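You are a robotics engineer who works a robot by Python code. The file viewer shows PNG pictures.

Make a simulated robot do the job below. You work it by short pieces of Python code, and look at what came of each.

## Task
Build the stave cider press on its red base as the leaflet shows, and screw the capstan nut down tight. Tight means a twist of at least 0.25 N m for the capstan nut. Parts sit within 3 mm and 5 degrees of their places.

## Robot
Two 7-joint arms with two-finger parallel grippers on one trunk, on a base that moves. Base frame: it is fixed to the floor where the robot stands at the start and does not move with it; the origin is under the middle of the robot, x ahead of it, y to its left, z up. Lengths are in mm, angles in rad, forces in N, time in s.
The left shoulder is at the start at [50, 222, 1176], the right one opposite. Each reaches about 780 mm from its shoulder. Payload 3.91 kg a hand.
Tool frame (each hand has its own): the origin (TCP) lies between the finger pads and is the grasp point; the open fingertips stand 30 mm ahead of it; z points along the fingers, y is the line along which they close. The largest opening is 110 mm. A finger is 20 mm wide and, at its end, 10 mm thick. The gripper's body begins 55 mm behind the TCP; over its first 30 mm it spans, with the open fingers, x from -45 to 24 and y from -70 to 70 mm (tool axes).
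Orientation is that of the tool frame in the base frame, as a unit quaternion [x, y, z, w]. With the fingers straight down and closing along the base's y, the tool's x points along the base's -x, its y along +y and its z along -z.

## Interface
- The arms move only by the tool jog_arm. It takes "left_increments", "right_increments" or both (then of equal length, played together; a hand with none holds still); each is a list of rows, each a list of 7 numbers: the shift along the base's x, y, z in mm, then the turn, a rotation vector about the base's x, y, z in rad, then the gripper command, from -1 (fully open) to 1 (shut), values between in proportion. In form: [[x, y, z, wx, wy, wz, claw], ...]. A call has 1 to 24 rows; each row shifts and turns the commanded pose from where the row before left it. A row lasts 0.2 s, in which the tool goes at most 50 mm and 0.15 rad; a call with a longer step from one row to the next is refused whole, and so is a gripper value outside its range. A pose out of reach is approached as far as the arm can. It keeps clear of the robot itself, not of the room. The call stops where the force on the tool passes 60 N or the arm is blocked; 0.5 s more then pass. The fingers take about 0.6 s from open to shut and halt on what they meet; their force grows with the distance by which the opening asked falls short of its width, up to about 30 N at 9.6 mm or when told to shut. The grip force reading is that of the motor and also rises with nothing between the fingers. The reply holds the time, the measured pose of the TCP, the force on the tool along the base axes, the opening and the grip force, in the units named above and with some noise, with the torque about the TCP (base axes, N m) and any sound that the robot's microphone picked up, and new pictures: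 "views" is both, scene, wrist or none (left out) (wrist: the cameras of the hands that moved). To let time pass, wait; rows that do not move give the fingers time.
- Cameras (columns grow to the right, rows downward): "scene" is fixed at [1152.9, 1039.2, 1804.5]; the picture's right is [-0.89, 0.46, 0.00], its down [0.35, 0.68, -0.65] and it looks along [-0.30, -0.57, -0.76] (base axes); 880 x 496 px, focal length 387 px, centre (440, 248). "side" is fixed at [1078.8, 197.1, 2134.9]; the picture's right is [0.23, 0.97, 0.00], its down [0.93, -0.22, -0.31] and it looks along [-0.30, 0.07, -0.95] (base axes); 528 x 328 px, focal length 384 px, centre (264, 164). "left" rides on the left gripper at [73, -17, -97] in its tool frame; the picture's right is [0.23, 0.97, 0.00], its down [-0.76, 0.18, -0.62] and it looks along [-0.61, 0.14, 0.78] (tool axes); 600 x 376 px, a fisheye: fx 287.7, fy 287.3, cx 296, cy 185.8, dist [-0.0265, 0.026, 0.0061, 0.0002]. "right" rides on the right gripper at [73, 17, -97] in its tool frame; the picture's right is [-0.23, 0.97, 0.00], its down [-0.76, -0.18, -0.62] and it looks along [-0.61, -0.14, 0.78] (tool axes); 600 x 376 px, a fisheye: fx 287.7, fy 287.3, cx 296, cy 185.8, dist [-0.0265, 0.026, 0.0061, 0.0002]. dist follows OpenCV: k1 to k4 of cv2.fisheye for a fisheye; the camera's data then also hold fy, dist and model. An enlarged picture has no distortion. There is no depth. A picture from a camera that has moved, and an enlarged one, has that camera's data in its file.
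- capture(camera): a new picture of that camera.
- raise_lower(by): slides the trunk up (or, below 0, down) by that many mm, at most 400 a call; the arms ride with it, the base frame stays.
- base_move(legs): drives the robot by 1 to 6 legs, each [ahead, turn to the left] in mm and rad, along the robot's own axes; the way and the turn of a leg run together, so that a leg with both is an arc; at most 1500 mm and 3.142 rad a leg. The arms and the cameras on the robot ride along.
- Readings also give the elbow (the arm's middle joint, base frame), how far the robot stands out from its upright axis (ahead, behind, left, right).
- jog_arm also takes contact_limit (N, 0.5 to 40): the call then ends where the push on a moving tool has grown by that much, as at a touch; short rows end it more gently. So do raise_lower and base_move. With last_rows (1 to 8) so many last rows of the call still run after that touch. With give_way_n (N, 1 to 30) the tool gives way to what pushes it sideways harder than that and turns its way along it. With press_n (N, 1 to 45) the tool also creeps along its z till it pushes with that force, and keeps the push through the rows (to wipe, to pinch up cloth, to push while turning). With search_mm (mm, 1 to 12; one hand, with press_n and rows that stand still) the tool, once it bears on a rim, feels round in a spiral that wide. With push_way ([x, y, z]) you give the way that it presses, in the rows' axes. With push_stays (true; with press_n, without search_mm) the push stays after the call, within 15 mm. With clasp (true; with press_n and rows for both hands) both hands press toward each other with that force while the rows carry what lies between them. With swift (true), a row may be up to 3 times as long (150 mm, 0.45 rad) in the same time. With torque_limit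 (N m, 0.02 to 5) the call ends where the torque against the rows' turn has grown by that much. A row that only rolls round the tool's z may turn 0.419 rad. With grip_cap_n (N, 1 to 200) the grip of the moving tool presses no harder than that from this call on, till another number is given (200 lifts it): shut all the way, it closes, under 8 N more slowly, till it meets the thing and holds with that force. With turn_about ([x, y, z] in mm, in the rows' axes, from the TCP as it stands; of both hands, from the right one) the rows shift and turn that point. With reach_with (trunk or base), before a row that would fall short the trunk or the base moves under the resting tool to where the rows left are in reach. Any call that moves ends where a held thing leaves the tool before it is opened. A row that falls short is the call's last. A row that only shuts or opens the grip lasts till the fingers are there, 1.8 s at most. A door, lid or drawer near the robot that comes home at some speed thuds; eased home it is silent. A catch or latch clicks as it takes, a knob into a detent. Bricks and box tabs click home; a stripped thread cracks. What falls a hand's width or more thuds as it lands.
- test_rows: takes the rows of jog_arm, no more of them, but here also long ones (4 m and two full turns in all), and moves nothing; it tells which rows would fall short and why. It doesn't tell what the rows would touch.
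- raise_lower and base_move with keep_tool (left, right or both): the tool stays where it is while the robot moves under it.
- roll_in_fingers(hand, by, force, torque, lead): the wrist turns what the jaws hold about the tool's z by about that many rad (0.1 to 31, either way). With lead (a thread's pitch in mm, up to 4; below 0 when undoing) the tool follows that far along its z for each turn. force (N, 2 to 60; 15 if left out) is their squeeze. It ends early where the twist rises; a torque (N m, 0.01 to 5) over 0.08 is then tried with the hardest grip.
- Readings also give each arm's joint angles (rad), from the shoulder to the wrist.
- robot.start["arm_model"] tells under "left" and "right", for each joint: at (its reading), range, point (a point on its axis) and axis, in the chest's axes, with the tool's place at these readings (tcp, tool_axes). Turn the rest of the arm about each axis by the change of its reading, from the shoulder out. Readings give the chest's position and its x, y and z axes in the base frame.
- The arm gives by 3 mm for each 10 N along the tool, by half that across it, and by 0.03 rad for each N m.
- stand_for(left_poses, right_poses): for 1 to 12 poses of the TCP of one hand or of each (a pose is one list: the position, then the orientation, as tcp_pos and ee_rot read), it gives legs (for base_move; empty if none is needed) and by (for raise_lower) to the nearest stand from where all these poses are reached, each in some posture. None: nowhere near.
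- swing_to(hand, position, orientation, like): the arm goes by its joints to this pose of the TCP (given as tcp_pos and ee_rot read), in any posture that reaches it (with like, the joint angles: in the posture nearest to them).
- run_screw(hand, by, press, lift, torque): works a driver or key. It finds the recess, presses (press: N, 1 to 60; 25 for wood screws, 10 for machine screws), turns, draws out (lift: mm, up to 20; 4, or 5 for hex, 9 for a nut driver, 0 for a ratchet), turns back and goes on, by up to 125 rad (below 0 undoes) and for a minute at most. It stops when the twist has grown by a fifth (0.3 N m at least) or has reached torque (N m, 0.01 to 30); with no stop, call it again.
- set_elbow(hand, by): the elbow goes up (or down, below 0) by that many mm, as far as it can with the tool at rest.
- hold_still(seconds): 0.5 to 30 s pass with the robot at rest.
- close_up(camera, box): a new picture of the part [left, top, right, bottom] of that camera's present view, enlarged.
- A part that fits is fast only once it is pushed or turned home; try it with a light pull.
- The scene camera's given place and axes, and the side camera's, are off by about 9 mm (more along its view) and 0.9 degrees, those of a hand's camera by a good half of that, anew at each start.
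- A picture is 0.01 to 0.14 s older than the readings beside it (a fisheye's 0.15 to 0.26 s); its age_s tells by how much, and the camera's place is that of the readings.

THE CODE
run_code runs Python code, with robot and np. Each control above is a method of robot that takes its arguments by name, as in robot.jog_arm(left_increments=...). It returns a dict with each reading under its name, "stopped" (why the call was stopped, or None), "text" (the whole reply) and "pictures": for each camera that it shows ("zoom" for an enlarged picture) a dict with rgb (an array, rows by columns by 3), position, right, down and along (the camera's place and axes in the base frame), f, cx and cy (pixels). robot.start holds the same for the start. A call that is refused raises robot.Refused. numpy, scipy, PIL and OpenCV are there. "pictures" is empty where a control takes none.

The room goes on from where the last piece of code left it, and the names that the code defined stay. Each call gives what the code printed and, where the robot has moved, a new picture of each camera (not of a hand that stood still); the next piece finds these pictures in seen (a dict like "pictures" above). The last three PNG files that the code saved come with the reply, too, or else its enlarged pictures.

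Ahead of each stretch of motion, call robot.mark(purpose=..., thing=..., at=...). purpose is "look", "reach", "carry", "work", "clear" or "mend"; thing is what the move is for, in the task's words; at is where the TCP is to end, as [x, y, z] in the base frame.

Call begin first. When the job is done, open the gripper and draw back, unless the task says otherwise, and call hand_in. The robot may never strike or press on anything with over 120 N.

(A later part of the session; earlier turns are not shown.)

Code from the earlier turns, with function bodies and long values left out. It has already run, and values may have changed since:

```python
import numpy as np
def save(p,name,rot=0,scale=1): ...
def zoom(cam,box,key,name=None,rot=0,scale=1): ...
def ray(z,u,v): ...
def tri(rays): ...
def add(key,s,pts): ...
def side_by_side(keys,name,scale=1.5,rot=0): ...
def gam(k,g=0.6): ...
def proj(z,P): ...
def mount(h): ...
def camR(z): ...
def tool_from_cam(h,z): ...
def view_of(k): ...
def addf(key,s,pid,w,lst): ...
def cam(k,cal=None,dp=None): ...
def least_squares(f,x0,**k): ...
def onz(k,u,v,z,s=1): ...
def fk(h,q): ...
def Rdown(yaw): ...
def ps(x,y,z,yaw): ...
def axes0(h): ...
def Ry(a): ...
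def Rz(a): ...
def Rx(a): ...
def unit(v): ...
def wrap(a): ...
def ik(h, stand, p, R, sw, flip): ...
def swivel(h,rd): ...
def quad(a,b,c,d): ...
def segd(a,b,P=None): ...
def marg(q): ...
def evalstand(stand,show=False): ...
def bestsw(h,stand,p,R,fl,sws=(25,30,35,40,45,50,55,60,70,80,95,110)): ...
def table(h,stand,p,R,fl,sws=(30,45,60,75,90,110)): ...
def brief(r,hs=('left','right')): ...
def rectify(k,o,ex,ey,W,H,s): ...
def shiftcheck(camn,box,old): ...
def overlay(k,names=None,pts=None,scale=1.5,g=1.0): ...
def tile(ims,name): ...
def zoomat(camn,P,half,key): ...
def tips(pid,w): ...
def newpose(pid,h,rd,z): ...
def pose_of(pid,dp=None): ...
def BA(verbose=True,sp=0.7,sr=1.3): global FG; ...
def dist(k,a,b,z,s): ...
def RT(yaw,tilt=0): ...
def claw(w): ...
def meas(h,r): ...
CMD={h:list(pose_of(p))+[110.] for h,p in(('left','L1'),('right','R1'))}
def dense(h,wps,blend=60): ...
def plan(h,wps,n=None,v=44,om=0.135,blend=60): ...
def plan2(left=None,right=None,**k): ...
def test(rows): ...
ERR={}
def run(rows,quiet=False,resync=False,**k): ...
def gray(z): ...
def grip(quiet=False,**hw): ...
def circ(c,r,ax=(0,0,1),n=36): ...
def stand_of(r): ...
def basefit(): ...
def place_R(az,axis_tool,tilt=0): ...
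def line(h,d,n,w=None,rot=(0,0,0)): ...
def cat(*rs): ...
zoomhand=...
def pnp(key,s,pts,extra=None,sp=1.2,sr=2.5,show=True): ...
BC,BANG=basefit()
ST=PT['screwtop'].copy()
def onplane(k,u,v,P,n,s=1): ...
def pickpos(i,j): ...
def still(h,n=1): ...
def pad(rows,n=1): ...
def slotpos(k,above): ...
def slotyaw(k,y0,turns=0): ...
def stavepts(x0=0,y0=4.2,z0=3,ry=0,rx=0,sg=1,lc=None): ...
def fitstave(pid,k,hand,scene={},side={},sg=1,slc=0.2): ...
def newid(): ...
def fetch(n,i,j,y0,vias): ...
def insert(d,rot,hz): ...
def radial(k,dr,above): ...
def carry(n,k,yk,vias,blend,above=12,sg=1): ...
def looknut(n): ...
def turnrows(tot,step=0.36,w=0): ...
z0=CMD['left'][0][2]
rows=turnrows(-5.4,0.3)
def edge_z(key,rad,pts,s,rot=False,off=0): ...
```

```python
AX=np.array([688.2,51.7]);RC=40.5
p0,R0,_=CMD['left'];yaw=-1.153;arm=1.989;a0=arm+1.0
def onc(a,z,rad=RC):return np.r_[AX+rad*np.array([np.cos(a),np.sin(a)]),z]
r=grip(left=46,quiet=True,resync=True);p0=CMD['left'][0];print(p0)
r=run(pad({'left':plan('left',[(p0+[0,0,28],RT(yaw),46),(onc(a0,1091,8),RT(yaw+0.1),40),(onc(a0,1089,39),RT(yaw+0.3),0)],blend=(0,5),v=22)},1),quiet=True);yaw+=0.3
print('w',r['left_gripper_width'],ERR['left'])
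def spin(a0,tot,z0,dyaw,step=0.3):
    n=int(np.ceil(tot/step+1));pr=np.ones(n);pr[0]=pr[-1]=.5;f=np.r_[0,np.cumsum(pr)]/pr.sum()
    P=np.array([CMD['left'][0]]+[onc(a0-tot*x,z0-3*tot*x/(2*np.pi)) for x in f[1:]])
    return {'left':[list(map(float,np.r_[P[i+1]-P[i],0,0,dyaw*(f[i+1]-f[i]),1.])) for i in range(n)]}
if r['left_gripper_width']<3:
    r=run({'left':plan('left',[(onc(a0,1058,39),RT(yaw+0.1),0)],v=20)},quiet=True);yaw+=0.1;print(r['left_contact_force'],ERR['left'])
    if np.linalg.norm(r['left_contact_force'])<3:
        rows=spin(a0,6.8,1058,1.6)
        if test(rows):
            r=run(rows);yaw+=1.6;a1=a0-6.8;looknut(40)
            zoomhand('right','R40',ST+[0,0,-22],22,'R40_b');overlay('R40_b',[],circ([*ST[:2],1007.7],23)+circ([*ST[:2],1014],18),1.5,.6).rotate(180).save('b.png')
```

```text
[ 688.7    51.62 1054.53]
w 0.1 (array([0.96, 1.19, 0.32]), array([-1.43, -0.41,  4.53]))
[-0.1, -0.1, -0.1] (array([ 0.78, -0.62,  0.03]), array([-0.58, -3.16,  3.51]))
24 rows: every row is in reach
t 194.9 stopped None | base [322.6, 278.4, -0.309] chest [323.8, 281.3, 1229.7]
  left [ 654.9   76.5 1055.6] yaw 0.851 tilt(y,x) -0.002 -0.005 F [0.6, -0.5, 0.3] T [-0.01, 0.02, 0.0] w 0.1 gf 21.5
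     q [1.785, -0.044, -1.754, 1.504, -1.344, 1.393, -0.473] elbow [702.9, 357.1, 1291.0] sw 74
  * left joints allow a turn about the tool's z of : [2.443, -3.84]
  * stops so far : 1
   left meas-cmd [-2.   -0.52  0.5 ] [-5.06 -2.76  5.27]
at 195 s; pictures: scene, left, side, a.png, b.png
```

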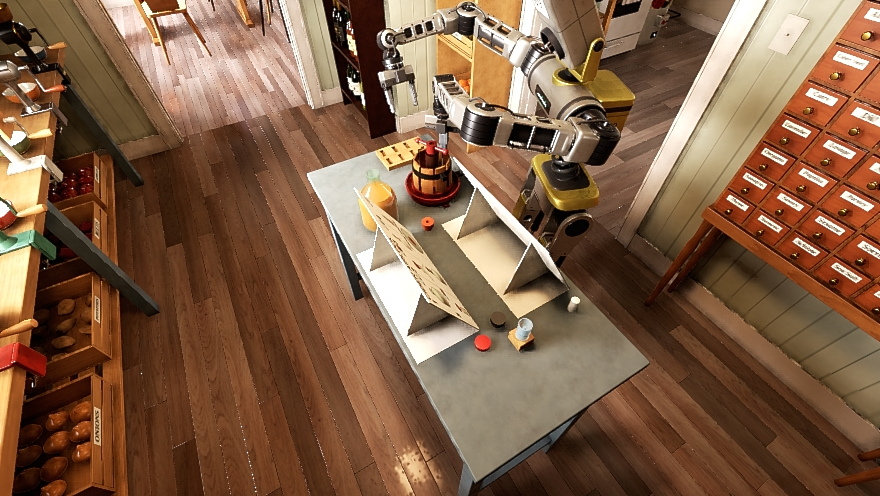

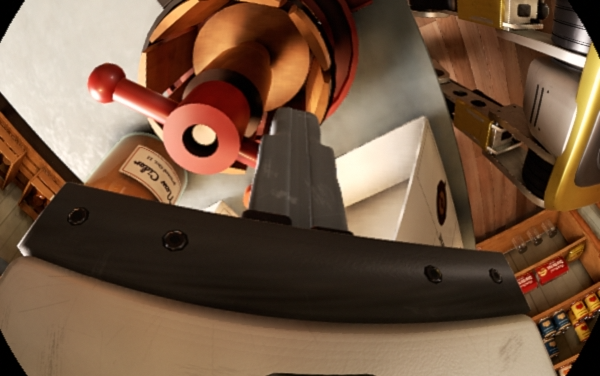

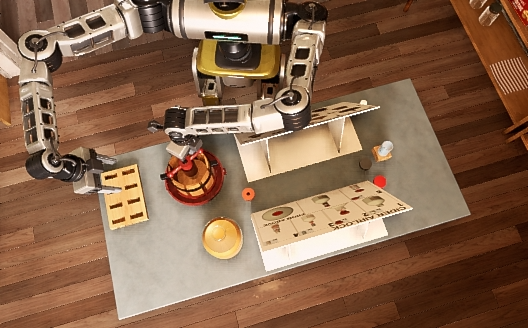

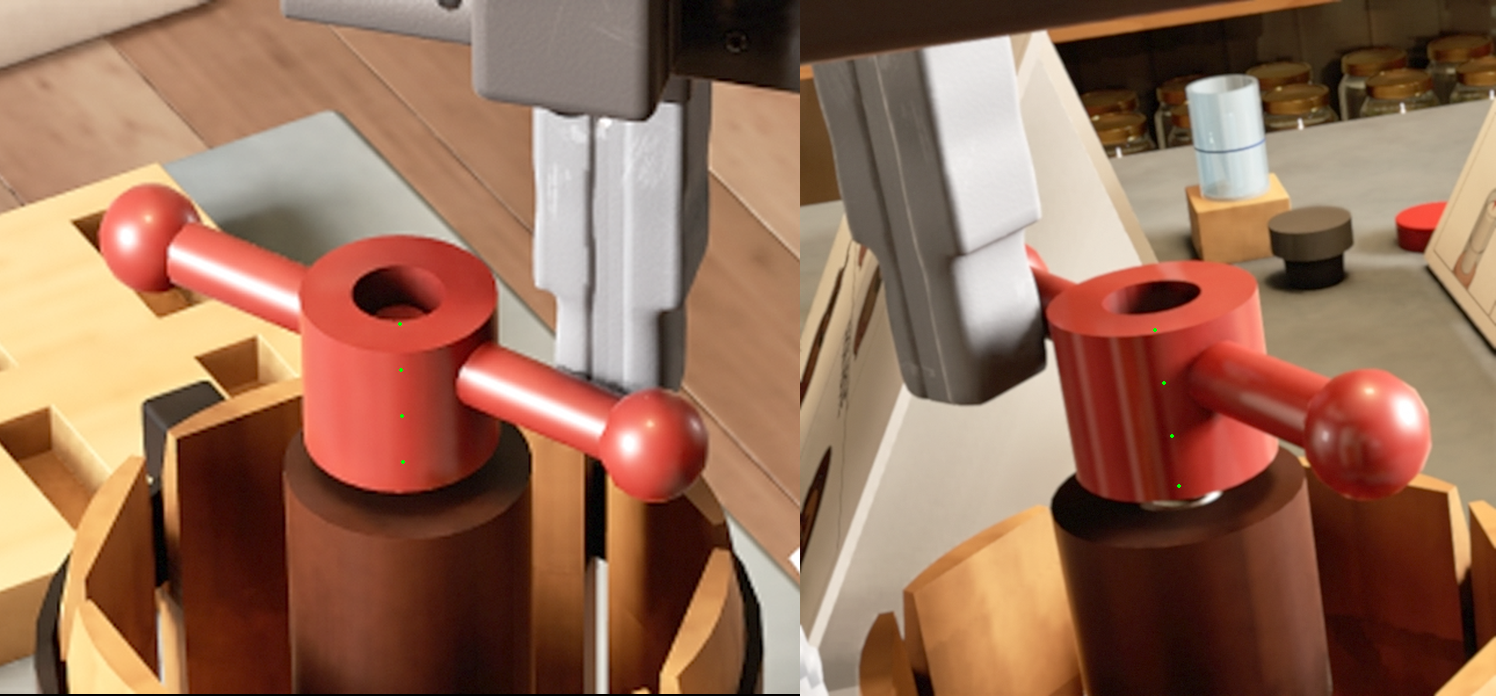

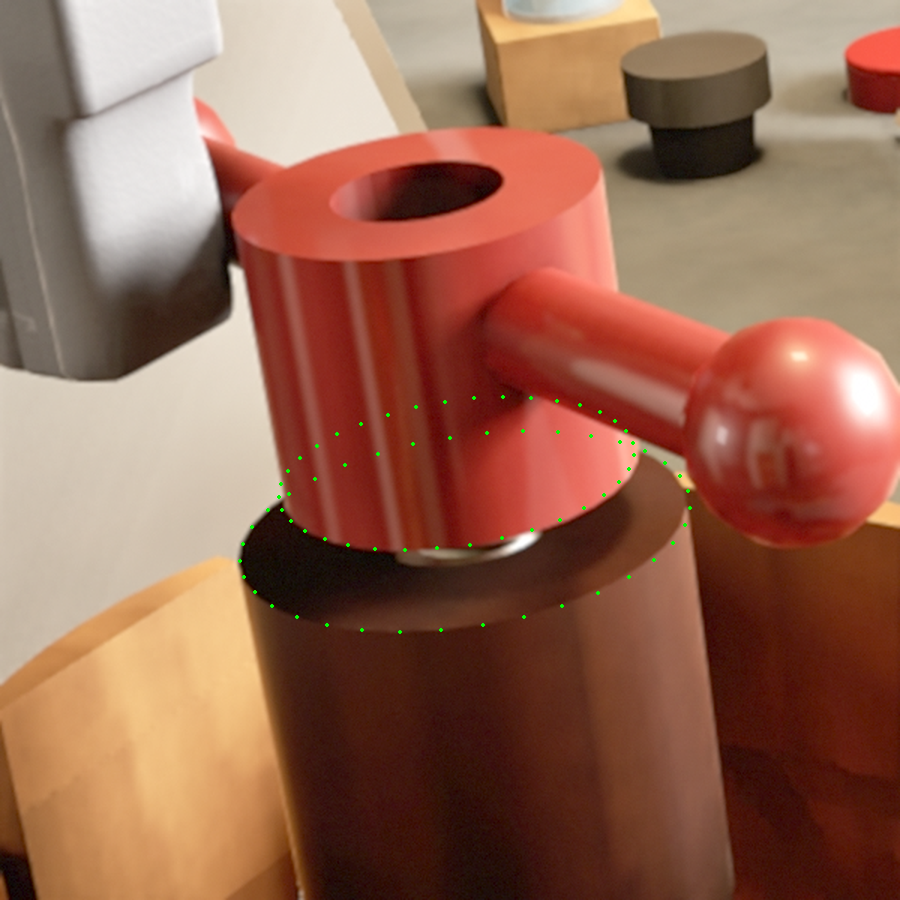

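```python
rows=spin(a1,10.4,CMD['left'][0][2],2.95)
if test(rows):
    r=run(pad(rows,2));yaw+=2.95;a2=a1-10.4;looknut(41)
    zoomhand('right','R41',ST+[0,0,-22],22,'R41_b');zoomhand('left','L41',ST,120,'L41_a')
    tile([overlay('R41_b',[],circ([*ST[:2],1007.7],23)+circ([*ST[:2],1009],18),1.3,.6).rotate(180),overlay('L41_a',['screwtop'],circ([*ST[:2],1039.5],18),1.3,.7)],'b.png')
```

```text
36 rows: every row is in reach
t 202.9 stopped None | base [322.6, 278.4, -0.309] chest [322.6, 280.7, 1229.5]
  left [ 686.    11.2 1050.7] yaw -2.475 tilt(y,x) 0.001 0.004 F [0.1, 0.1, -0.1] T [0.04, 0.02, 0.01] w 0.1 gf 21.5
     q [1.869, -0.318, -1.969, 1.035, -1.061, 1.323, 2.203] elbow [658.4, 294.4, 1306.1] sw 58
  * left_mean force : [0.4, 0.35, 0.34]
  * right_mean force : [-0.15, -0.21, 0.25]
  * left joints allow a turn about the tool's z of : [5.236, -0.873]
  * stops so far : 1
   left meas-cmd [0.62 0.61 1.18] [ 4.16  0.54 11.05]
at 203 s; pictures: scene, left, side, a.png, b.png
```

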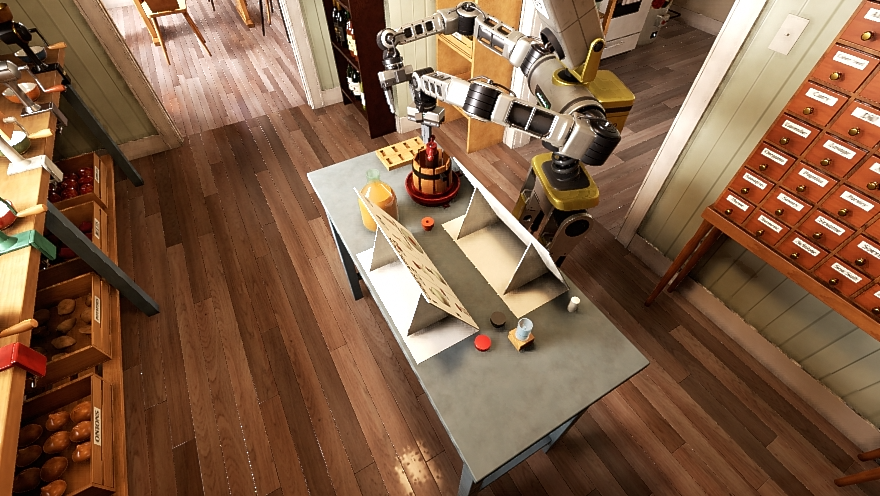

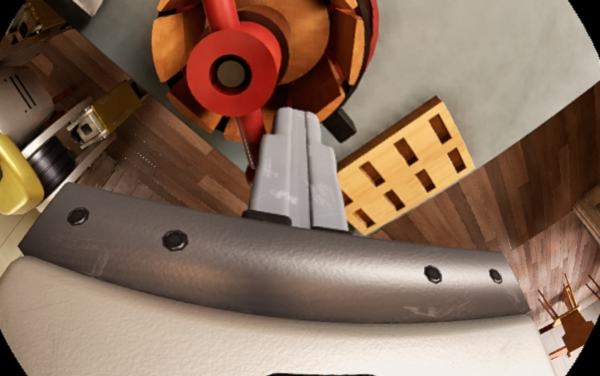

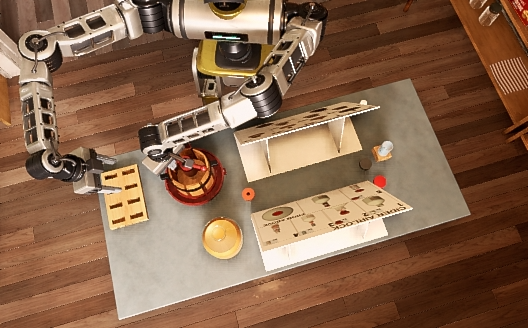

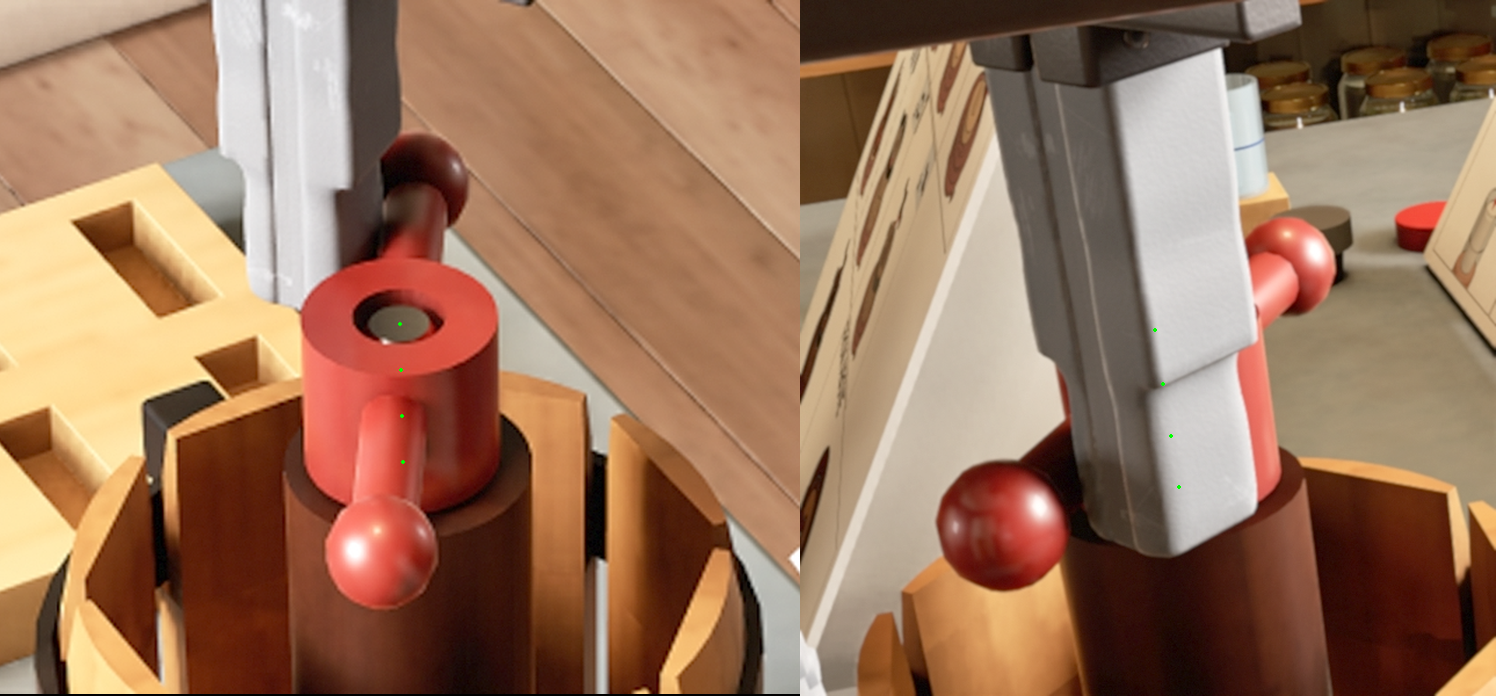

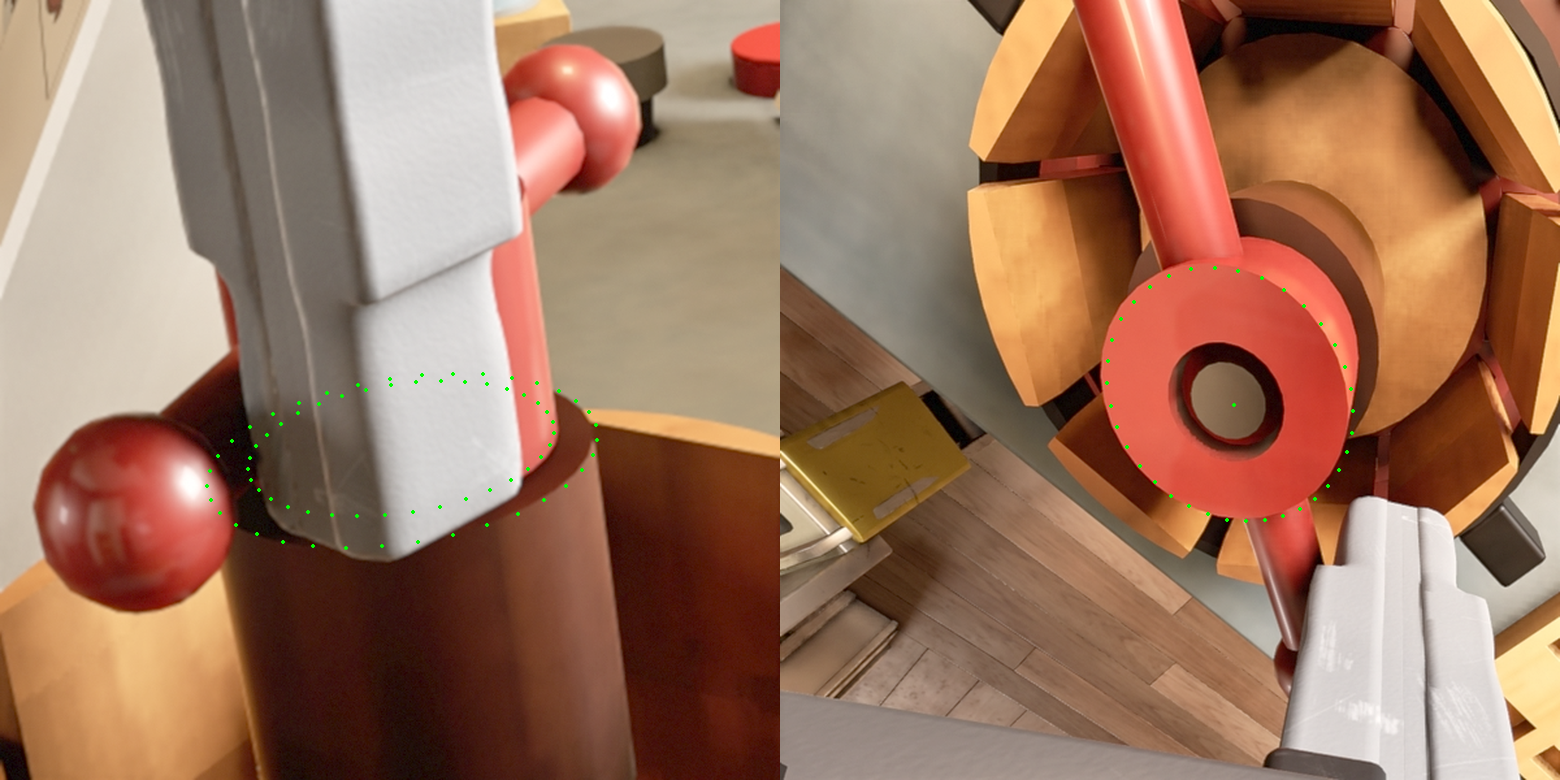

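```python
print(CMD, yaw, a2, AX)
looknut(42)
```

```text
{'left': [array([ 685.21,   11.31, 1049.79]), array([[ 0.79,  0.61,  0.  ],
       [ 0.61, -0.79, -0.  ],
       [ 0.  , -0.  , -1.  ]]), 0.0], 'right': [array([ 700., -150., 1100.]), array([[ 0.05, -1.  , -0.02],
       [-0.9 , -0.05,  0.43],
       [-0.43,  0.  , -0.9 ]]), 76.0]} 3.797 -14.211 [688.2  51.7]
at 203 s; pictures: a.png
```

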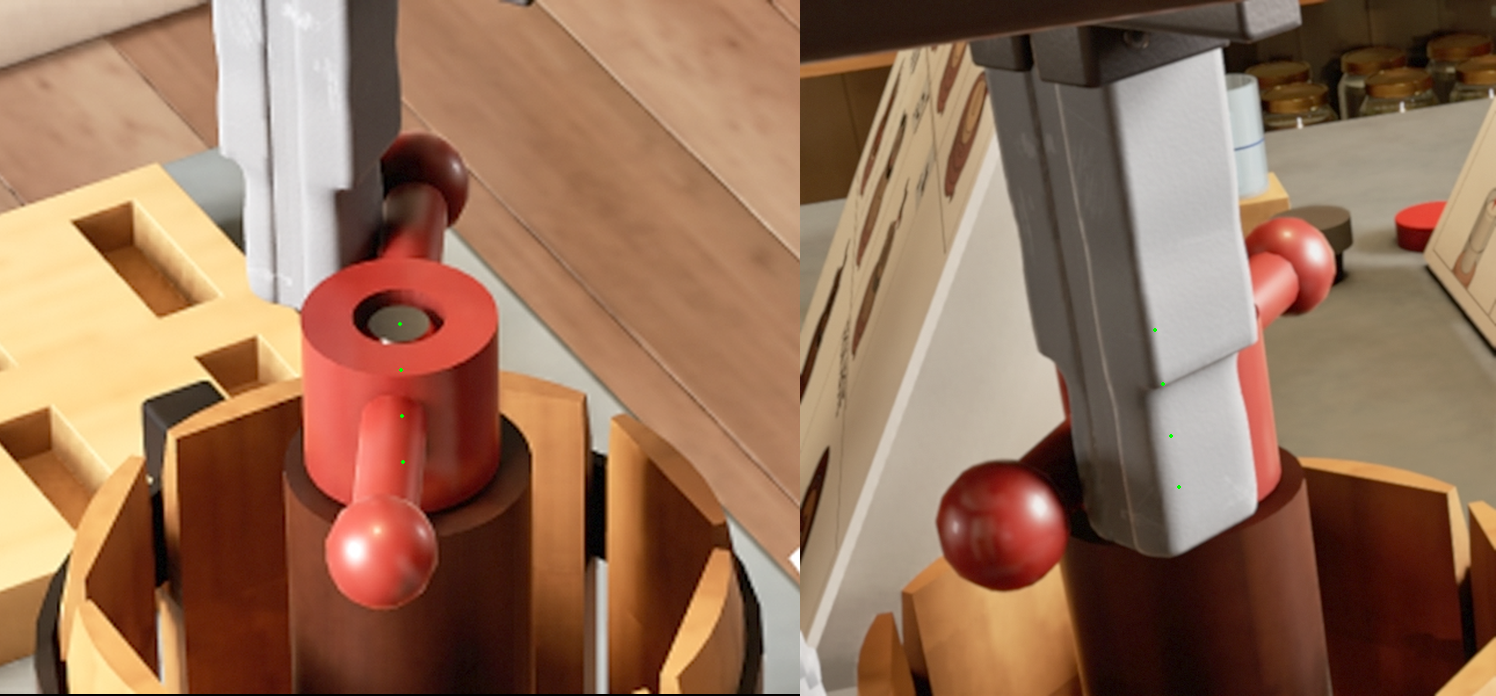

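```python
p0=CMD['left'][0].copy()
wps=[(np.r_[p0[0]+4,p0[1]+1,1084],RT(yaw),0),(np.r_[AX,1086],RT(4.19),52),(np.r_[AX,1046],RT(4.19),52)]
rows=plan('left',wps,blend=12,v=16,om=0.12)
p=p0.copy();yy=yaw
for r_ in rows:
    p=p+r_[:3];yy+=r_[5];print(np.round(p,1),round(yy,2),round((1-r_[6])*55,1))
test({'left':rows})
test(cat({'left':rows[:0]},turnrows(-3.0,0.3)))
```

```text
[ 685.9   11.5 1055.9] 3.8 0.0
[ 687.4   11.8 1068.2] 3.8 0.0
[ 688.8   15.9 1081.8] 3.81 1.7
[ 688.9   25.2 1084.7] 3.93 17.1
[ 688.6   36.9 1085.2] 4.04 32.4
[ 688.3   46.9 1084.1] 4.16 47.8
[ 688.2   51.7 1072.3] 4.19 52.0
[ 688.2   51.7 1058.4] 4.19 52.0
[ 688.2   51.7 1049.6] 4.19 52.0
[ 688.2   51.7 1046. ] 4.19 52.0
10 rows: every row is in reach
11 rows: every row is in reach
at 203 s; pictures: scene, side
```

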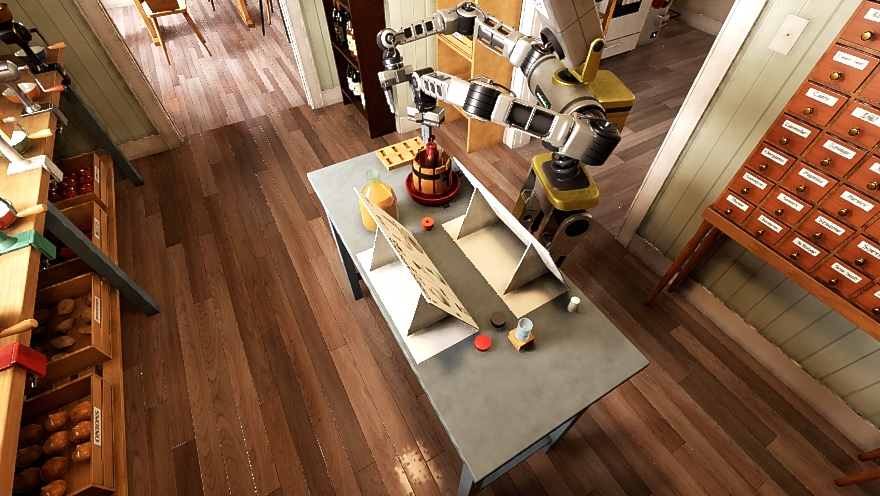

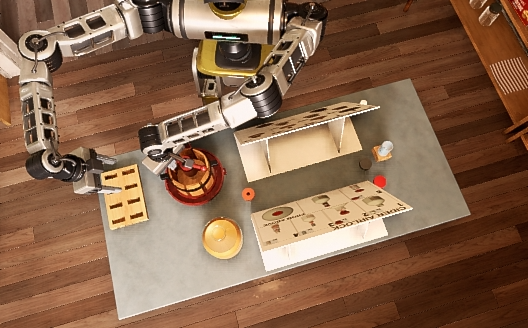

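```python
for i,w in enumerate([0,0,18,40,54,54,54,54,54,54]):rows[i][6]=claw(w)
robot.mark(purpose='reach',thing='capstan nut',at=[688.2,51.7,1046])
r=run(pad({'left':rows},2))
looknut(43)
```

```text
t 205.4 stopped None | base [322.6, 278.4, -0.309] chest [322.5, 280.7, 1229.5]
  left [ 687.3   52.1 1047.9] yaw -2.090 tilt(y,x) -0.002 0.001 F [0.1, -0.1, -0.3] T [0.0, 0.02, -0.01] w 54.3 gf 0.0
     q [1.946, -0.185, -2.021, 1.279, -1.037, 1.222, 2.644] elbow [674.5, 324.1, 1326.5] sw 54
  * left_mean force : [0.08, -0.09, -0.04]
  * right_mean force : [-0.01, 0.35, 0.07]
  * left joints allow a turn about the tool's z of : [5.76, -0.524]
  * stops so far : 1
   left meas-cmd [-0.61  0.36  1.62] [ 0.9  -0.89  4.13]
at 205 s; pictures: scene, left, side, a.png
```

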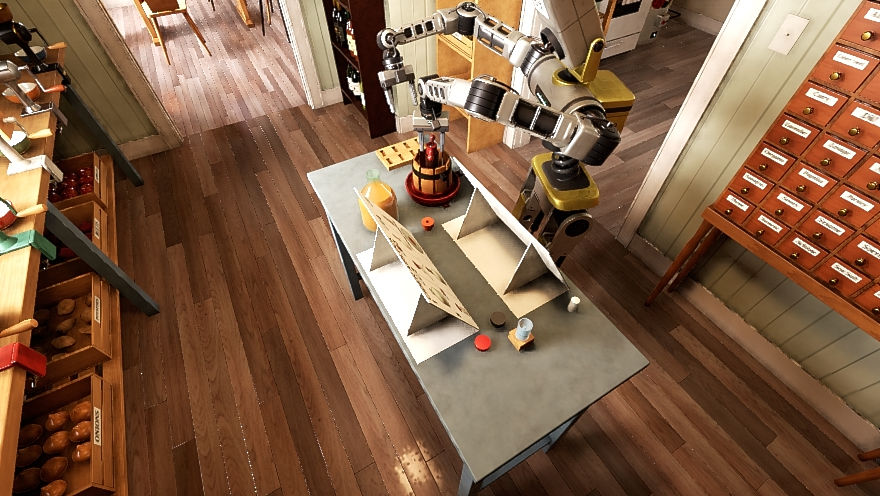

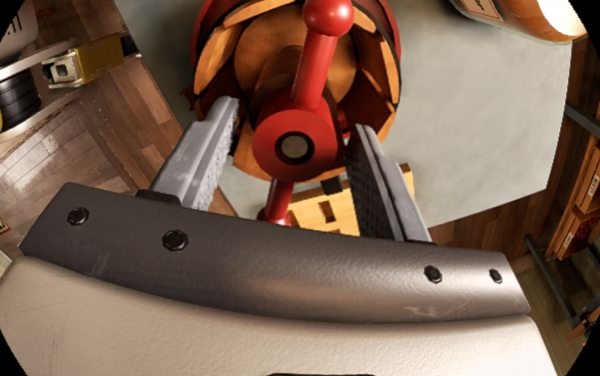

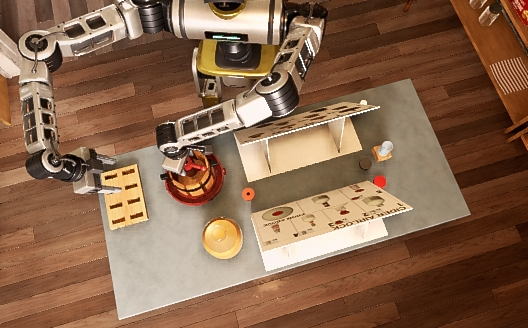

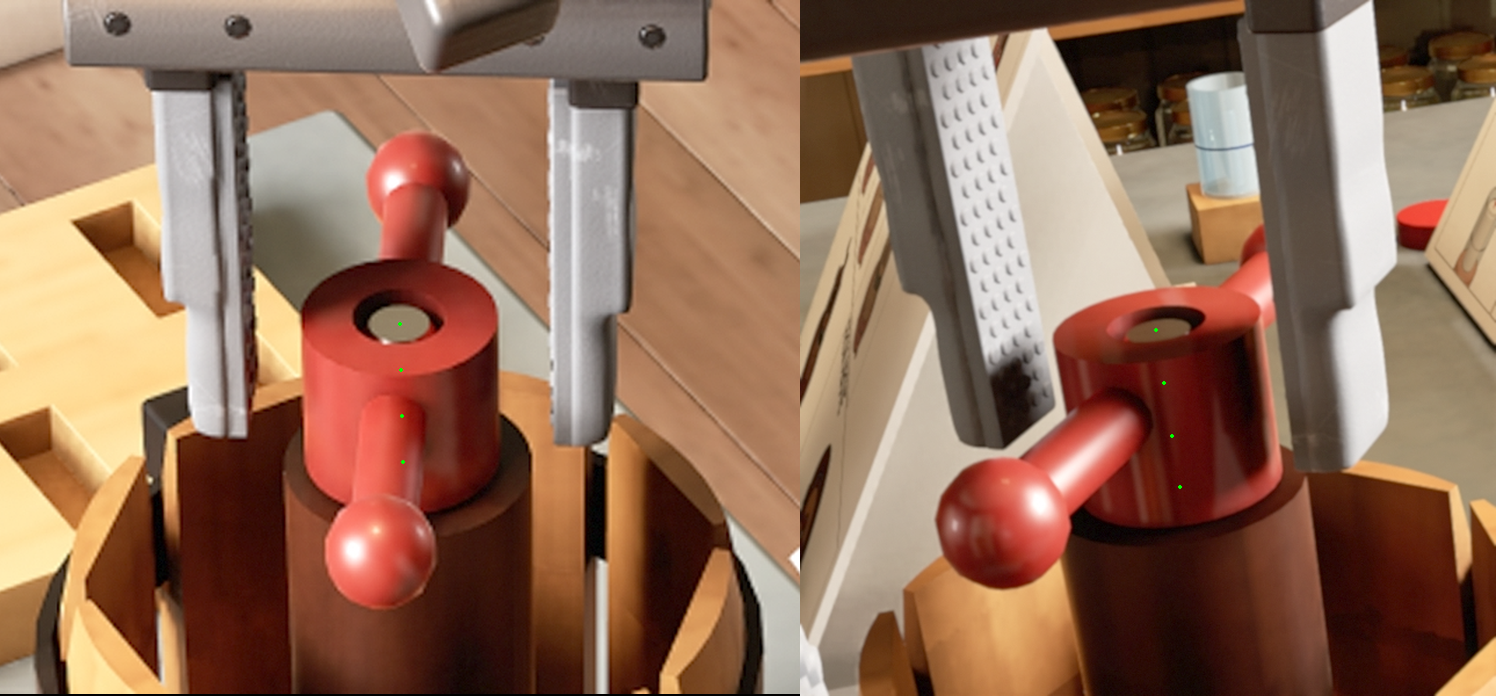

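```python
zoomat('scene',BC+[0,0,50],45,'sc_b0');zoomat('side',BC+[0,0,50],40,'sd_b0')
robot.mark(purpose='work',thing='capstan nut',at=[688.2,51.7,1045])
r=grip(left=0,resync=True)
r=run(turnrows(-2.0,0.25),press_n=3,torque_limit=0.22,resync=True)
print(r['text'])
looknut(44)
```

```text
t 206.0 stopped None | base [322.6, 278.4, -0.309] chest [322.4, 280.8, 1229.5]
  left [ 687.7   51.9 1047.9] yaw -2.090 tilt(y,x) -0.002 0.001 F [-1.1, 0.3, 0.0] T [-0.08, -0.04, 0.0] w 33.9 gf 29.4
     q [1.946, -0.187, -2.021, 1.278, -1.037, 1.22, 2.642] elbow [673.9, 324.5, 1328.5] sw 54
  * left_mean force : [-0.41, 0.38, 0.16]
  * right_mean force : [0.19, -0.28, 0.11]
  * left joints allow a turn about the tool's z of : [5.76, -0.524]
  * stops so far : 1
   left meas-cmd [-0.23  0.17  1.64] [ 0.47 -1.37  4.  ]
t 208.3 stopped None | base [322.6, 278.4, -0.309] chest [322.9, 282.2, 1229.7]
  left [ 689.1   53.8 1047.4] yaw 2.196 tilt(y,x) 0.000 -0.000 F [0.0, 5.5, 1.5] T [-0.08, 0.05, 0.04] w 34.1 gf 30.0
     q [1.796, -0.127, -1.829, 1.283, -1.269, 1.367, 0.712] elbow [695.1, 334.5, 1288.7] sw 69
  * left joints allow a turn about the tool's z of : [3.665, -2.443]
  * stops so far : 1
   left meas-cmd [ 0.25  1.53 -0.66] [1.58 0.34 2.82]
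t: 208.3
left_tcp_pos: [689.1, 53.8, 1047.4]
left_ee_rot: [0.89, -0.455, 0.0, 0.0]
left_contact_force: [0.0, 5.5, 1.5]
left_ft_torque: [-0.08, 0.05, 0.04]
left_gripper_width: 34.1
left_finger_force: 30.0
left_joint angles: [1.796, -0.127, -1.829, 1.283, -1.269, 1.367, 0.712]
left_elbow: [695.1, 334.5, 1288.7]
right_tcp_pos: [699.3, -150.7, 1100.8]
right_ee_rot: [0.708, -0.67, -0.162, -0.153]
right_contact_force: [-0.7, 0.2, 0.2]
right_ft_torque: [0.01, 0.01, 0.03]
right_gripper_width: 75.9
right_finger_force: 0.1
right_joint angles: [1.941, 0.901, -2.039, 1.274, -0.852, 1.51, 1.482]
right_elbow: [418.2, -214.7, 1294.9]
left joints allow a turn about the tool's z of: [3.665, -2.443]
trunk travel left (down, up): [-471.0, 11.0]
robot x, y, heading: [322.6, 278.4, -0.309]
stands out: [564.0, 293.0, 293.0, 511.0]
chest position: [322.9, 282.2, 1229.7]
chest axes: [[0.9531, -0.3026, 0.0005], [0.3026, 0.9531, -0.0007], [-0.0003, 0.0008, 1.0]]
stops so far: 1
at 208 s; pictures: scene, left, side, a.png
```

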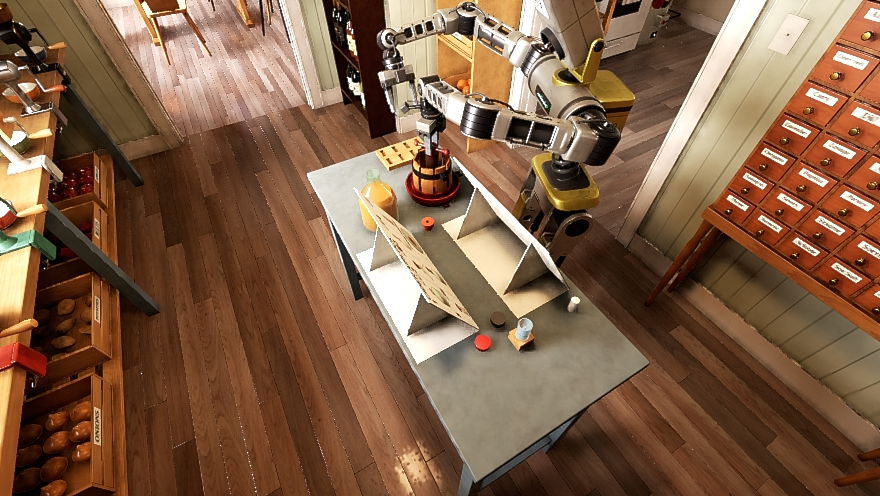

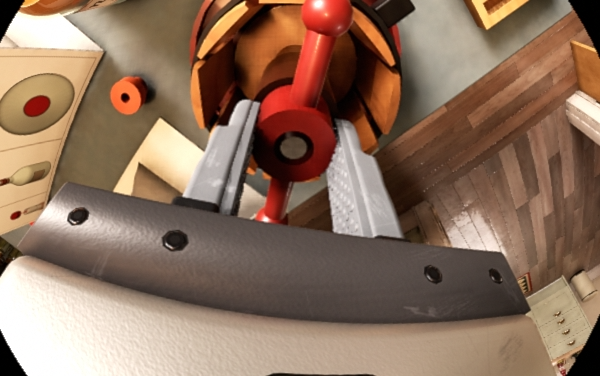

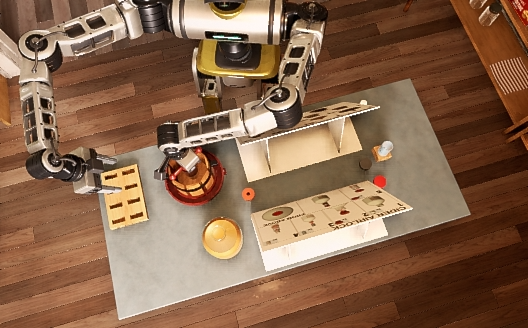

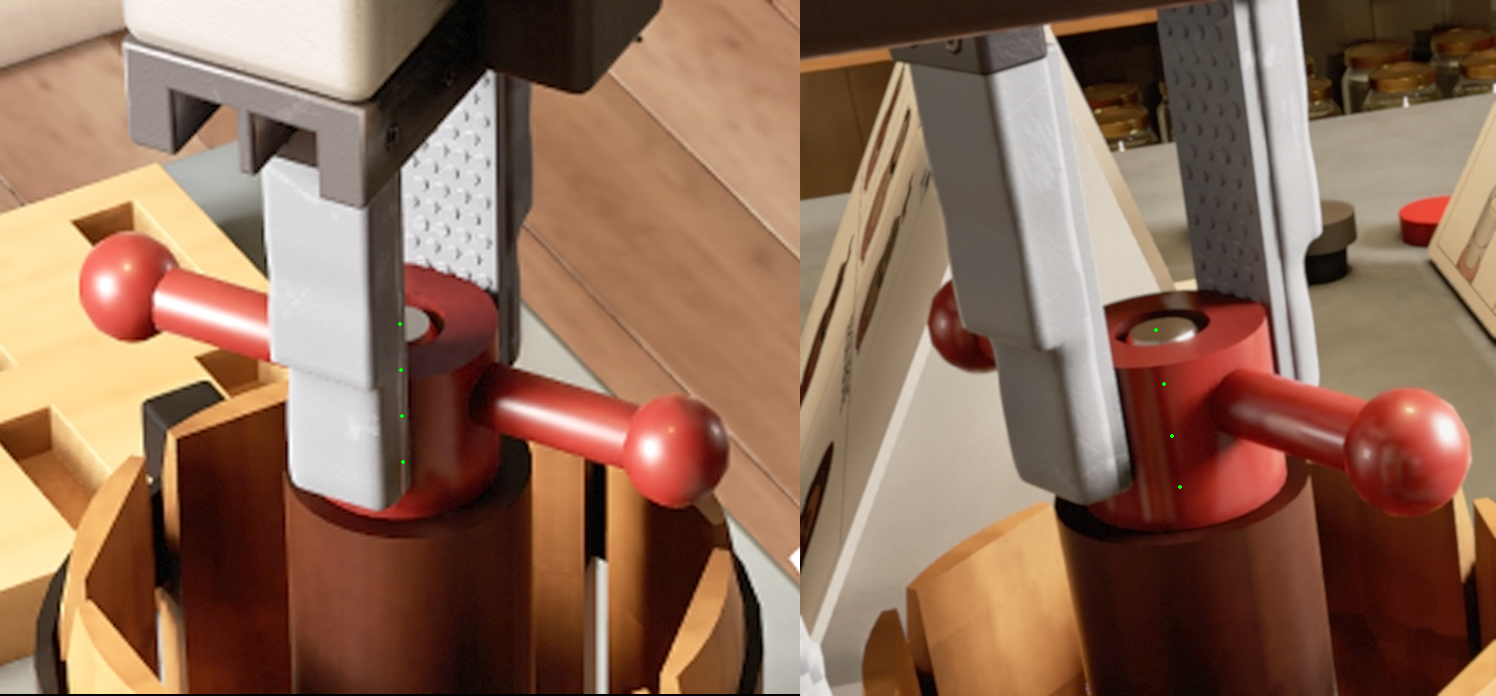

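```python
r=run(turnrows(-1.8,0.1),press_n=4,torque_limit=0.3,resync=True)
looknut(45)
```

```text
t 211.8 stopped stopped in row 16 (left hand): the torque grew by the amount asked; the commanded pose is now the measured one | base [322.6, 278.3, -0.309] chest [322.2, 282.1, 1229.2]
  left [ 687.8   52.8 1046.5] yaw 0.856 tilt(y,x) -0.002 0.001 F [0.1, -1.7, -0.2] T [-0.14, -0.02, -0.33] w 33.6 gf 30.0
     q [1.726, -0.113, -1.742, 1.281, -1.368, 1.438, -0.611] elbow [699.1, 337.6, 1272.1] sw 76
  * left joints allow a turn about the tool's z of : [2.269, -3.665]
  * stops so far : 1
  * stopped in row 16 (left hand) : the torque grew by the amount asked; the commanded pose is now the measured one
   left meas-cmd [-0.15 -0.73 -0.72] [ -0.69  -0.49 458.41]
at 212 s; pictures: scene, left, side, a.png
```

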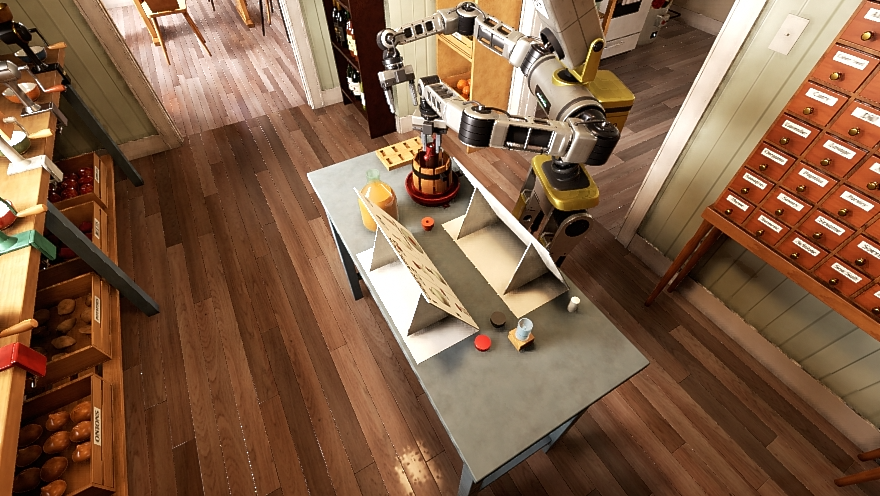

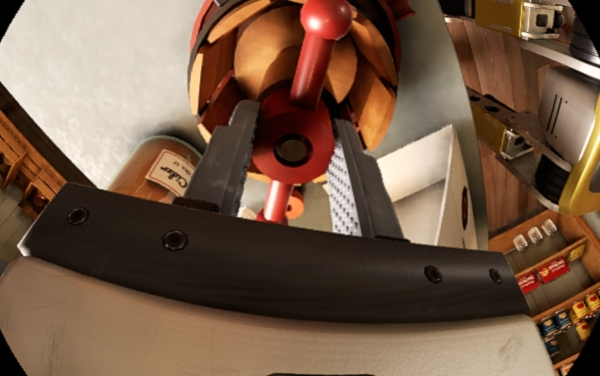

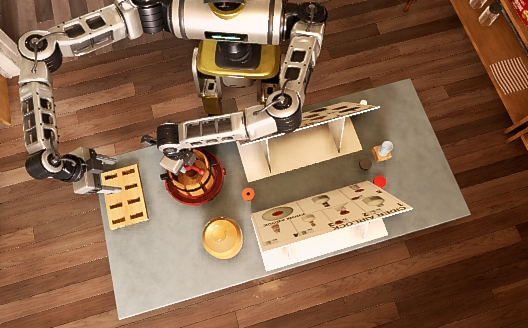

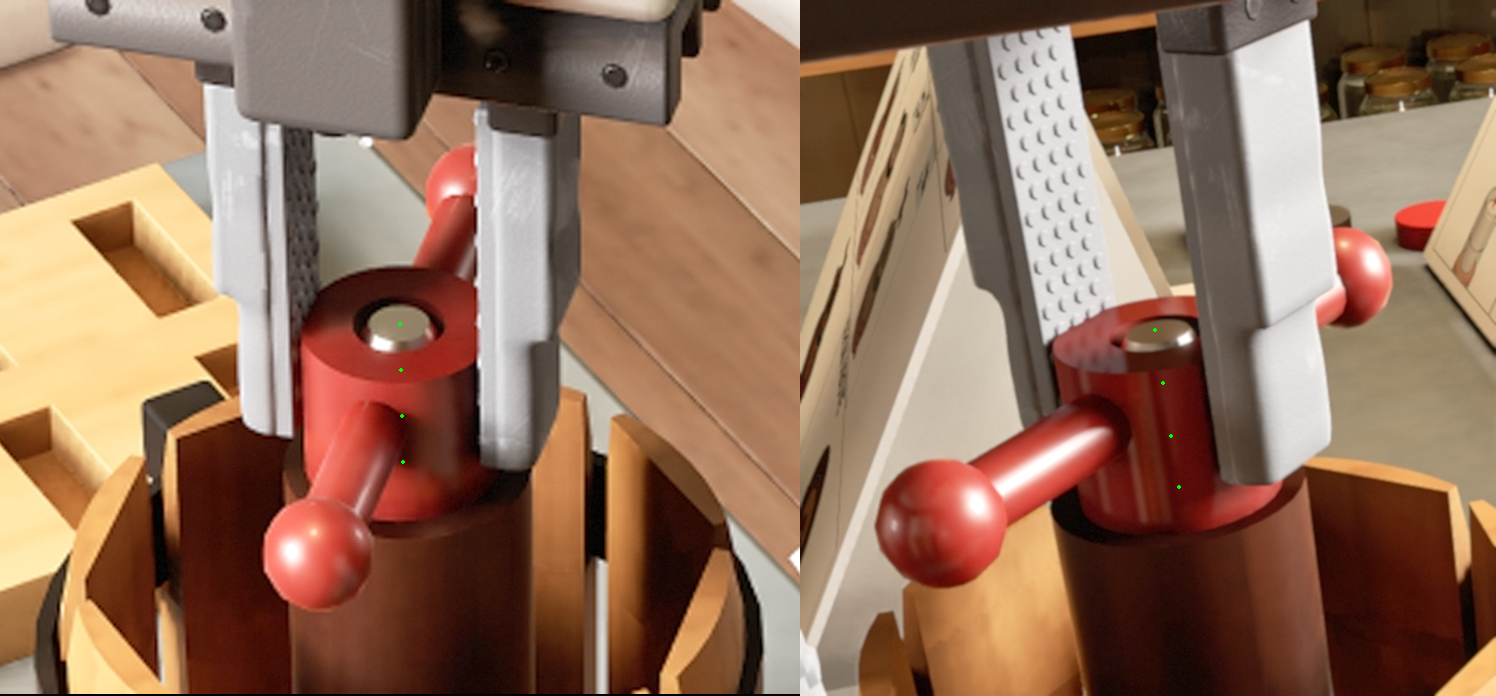

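```python
r=run(pad(line('left',[0,0,0],5,w=0,rot=(0,0,-0.075)),2),torque_limit=0.9)
print(r['text'])
looknut(46)
```

```text
t 214.2 stopped None | base [322.6, 278.4, -0.309] chest [322.2, 282.1, 1229.3]
  left [ 688.    53.  1046.5] yaw 0.816 tilt(y,x) -0.001 -0.002 F [-1.1, -2.6, -0.6] T [-0.01, 0.03, 0.53] w 34.1 gf 30.3
     q [1.723, -0.112, -1.738, 1.281, -1.372, 1.44, -0.649] elbow [699.1, 337.6, 1272.1] sw 76
  * left_mean force : [-1.52, -2.46, -0.12]
  * right_mean force : [0.24, 0.06, 0.09]
  * left joints allow a turn about the tool's z of : [2.269, -3.84]
  * stops so far : 1
   left meas-cmd [-0.3  -0.33 -0.06] [-0.91  0.05 36.91]
t: 214.2
left_tcp_pos: [688.0, 53.0, 1046.5]
left_ee_rot: [-0.397, 0.918, -0.001, 0.0]
left_contact_force: [-1.1, -2.6, -0.6]
left_mean force: [-1.52, -2.46, -0.12]
left_ft_torque: [-0.01, 0.03, 0.53]
left_gripper_width: 34.1
left_finger_force: 30.3
left_joint angles: [1.723, -0.112, -1.738, 1.281, -1.372, 1.44, -0.649]
left_elbow: [699.1, 337.6, 1272.1]
right_tcp_pos: [698.7, -152.0, 1100.2]
right_ee_rot: [0.708, -0.67, -0.163, -0.154]
right_contact_force: [0.3, -0.1, -0.2]
right_mean force: [0.24, 0.06, 0.09]
right_ft_torque: [0.0, -0.03, 0.02]
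right_gripper_width: 75.9
right_finger_force: 0.1
right_joint angles: [1.941, 0.901, -2.039, 1.274, -0.852, 1.51, 1.482]
right_elbow: [418.2, -214.7, 1294.9]
left joints allow a turn about the tool's z of: [2.269, -3.84]
trunk travel left (down, up): [-471.0, 11.0]
robot x, y, heading: [322.6, 278.4, -0.309]
stands out: [565.0, 293.0, 293.0, 512.0]
chest position: [322.2, 282.1, 1229.3]
chest axes: [[0.9531, -0.3027, 0.0001], [0.3027, 0.9531, 0.0004], [-0.0002, -0.0003, 1.0]]
stops so far: 1
at 214 s; pictures: scene, side, a.png
```

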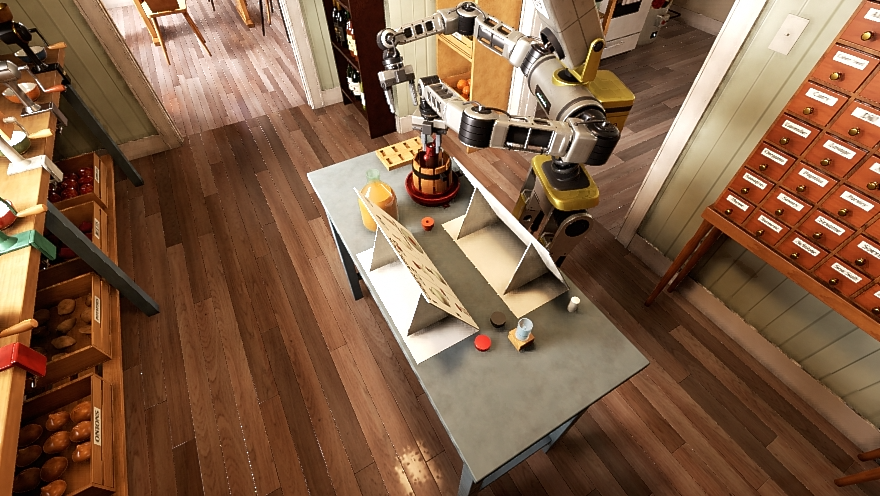

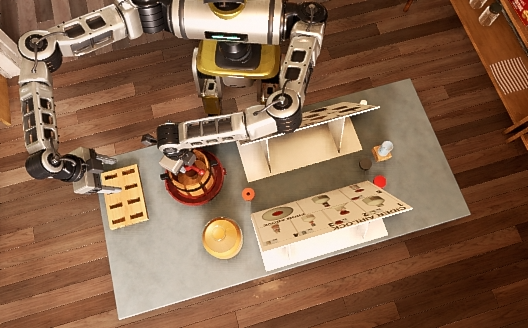

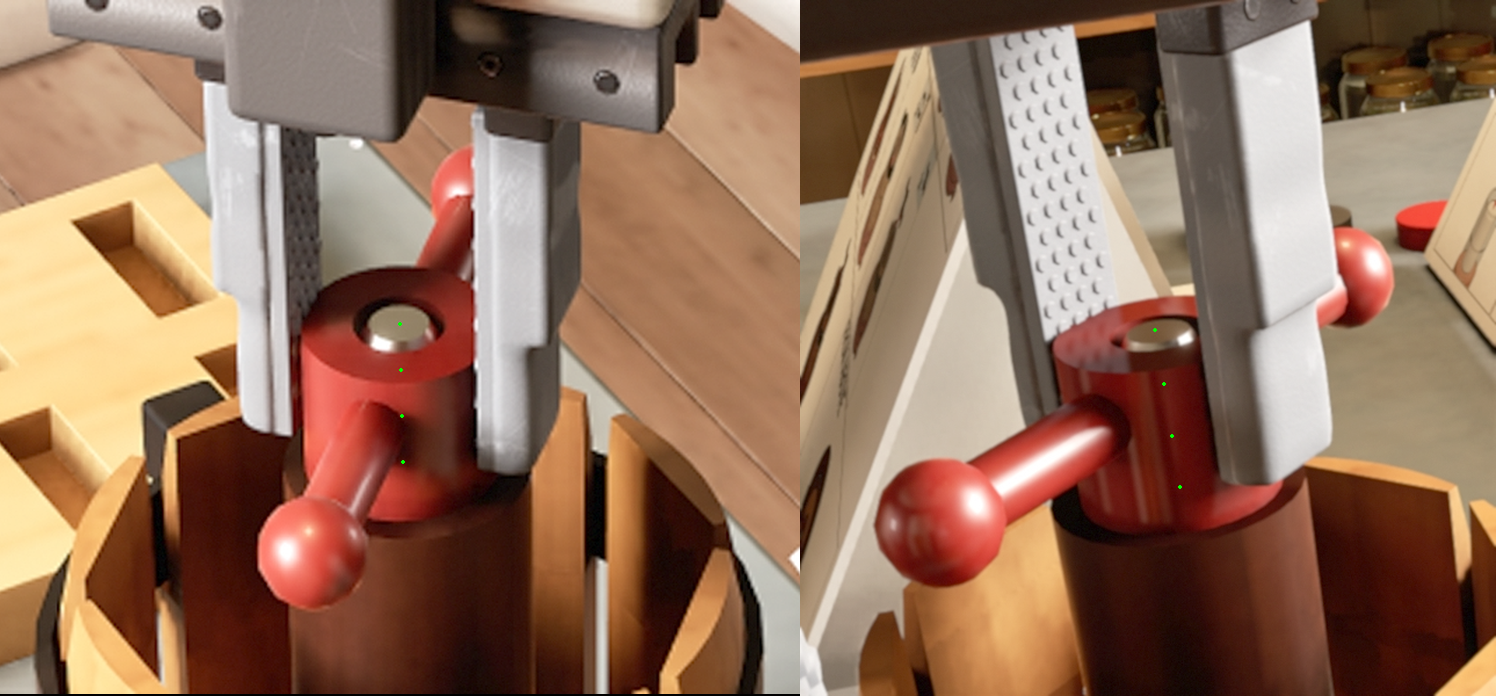

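```python
Rl=CMD['left'][1].copy();pl=CMD['left'][0].copy()
sv=CMD['left'][2];CMD['left'][2]=60
rows=plan('left',[(pl+[0,0,70],Rl,60),(np.array([650,70,1200.]),Rl,60)],blend=30,v=30)
CMD['left'][2]=sv
if test({'left':rows}):
    robot.mark(purpose='clear',thing='capstan nut',at=[650,70,1200])
    r=grip(left=60)
    r=run(pad({'left':rows},2))
    looknut(47)
```

```text
8 rows: every row is in reach
t 214.8 stopped None | base [322.6, 278.5, -0.309] chest [322.4, 282.5, 1229.3]
  left [ 689.9   53.5 1046.4] yaw 0.803 tilt(y,x) -0.002 0.001 F [-0.1, 0.3, 0.4] T [-0.01, 0.0, -0.03] w 59.9 gf 0.1
     q [1.723, -0.11, -1.738, 1.283, -1.372, 1.44, -0.665] elbow [698.8, 338.6, 1269.4] sw 76
  * left_mean force : [-0.64, -1.08, -0.27]
  * right_mean force : [0.21, 0.12, 0.26]
  * left joints allow a turn about the tool's z of : [2.269, -3.84]
  * stops so far : 1
   left meas-cmd [2.09 1.08 0.49] [ 0.51 -0.25 22.27]
t 216.9 stopped None | base [322.6, 278.4, -0.309] chest [322.3, 282.4, 1229.3]
  left [ 651.3   70.9 1198. ] yaw 0.799 tilt(y,x) 0.001 0.002 F [0.0, -0.1, -0.7] T [-0.01, 0.0, 0.03] w 59.9 gf 0.0
     q [1.981, -0.08, -1.515, 1.325, -1.178, 1.686, -0.595] elbow [680.7, 351.5, 1347.3] sw 76
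  * left_mean force : [-0.03, 0.22, 0.25]
  * right_mean force : [0.48, 0.06, 0.23]
  * left joints allow a turn about the tool's z of : [2.443, -4.014]
  * stops so far : 1
   left meas-cmd [ 0.89  1.15 -1.67] [ 1.05  1.49 19.36]
at 217 s; pictures: scene, left, side, a.png
```

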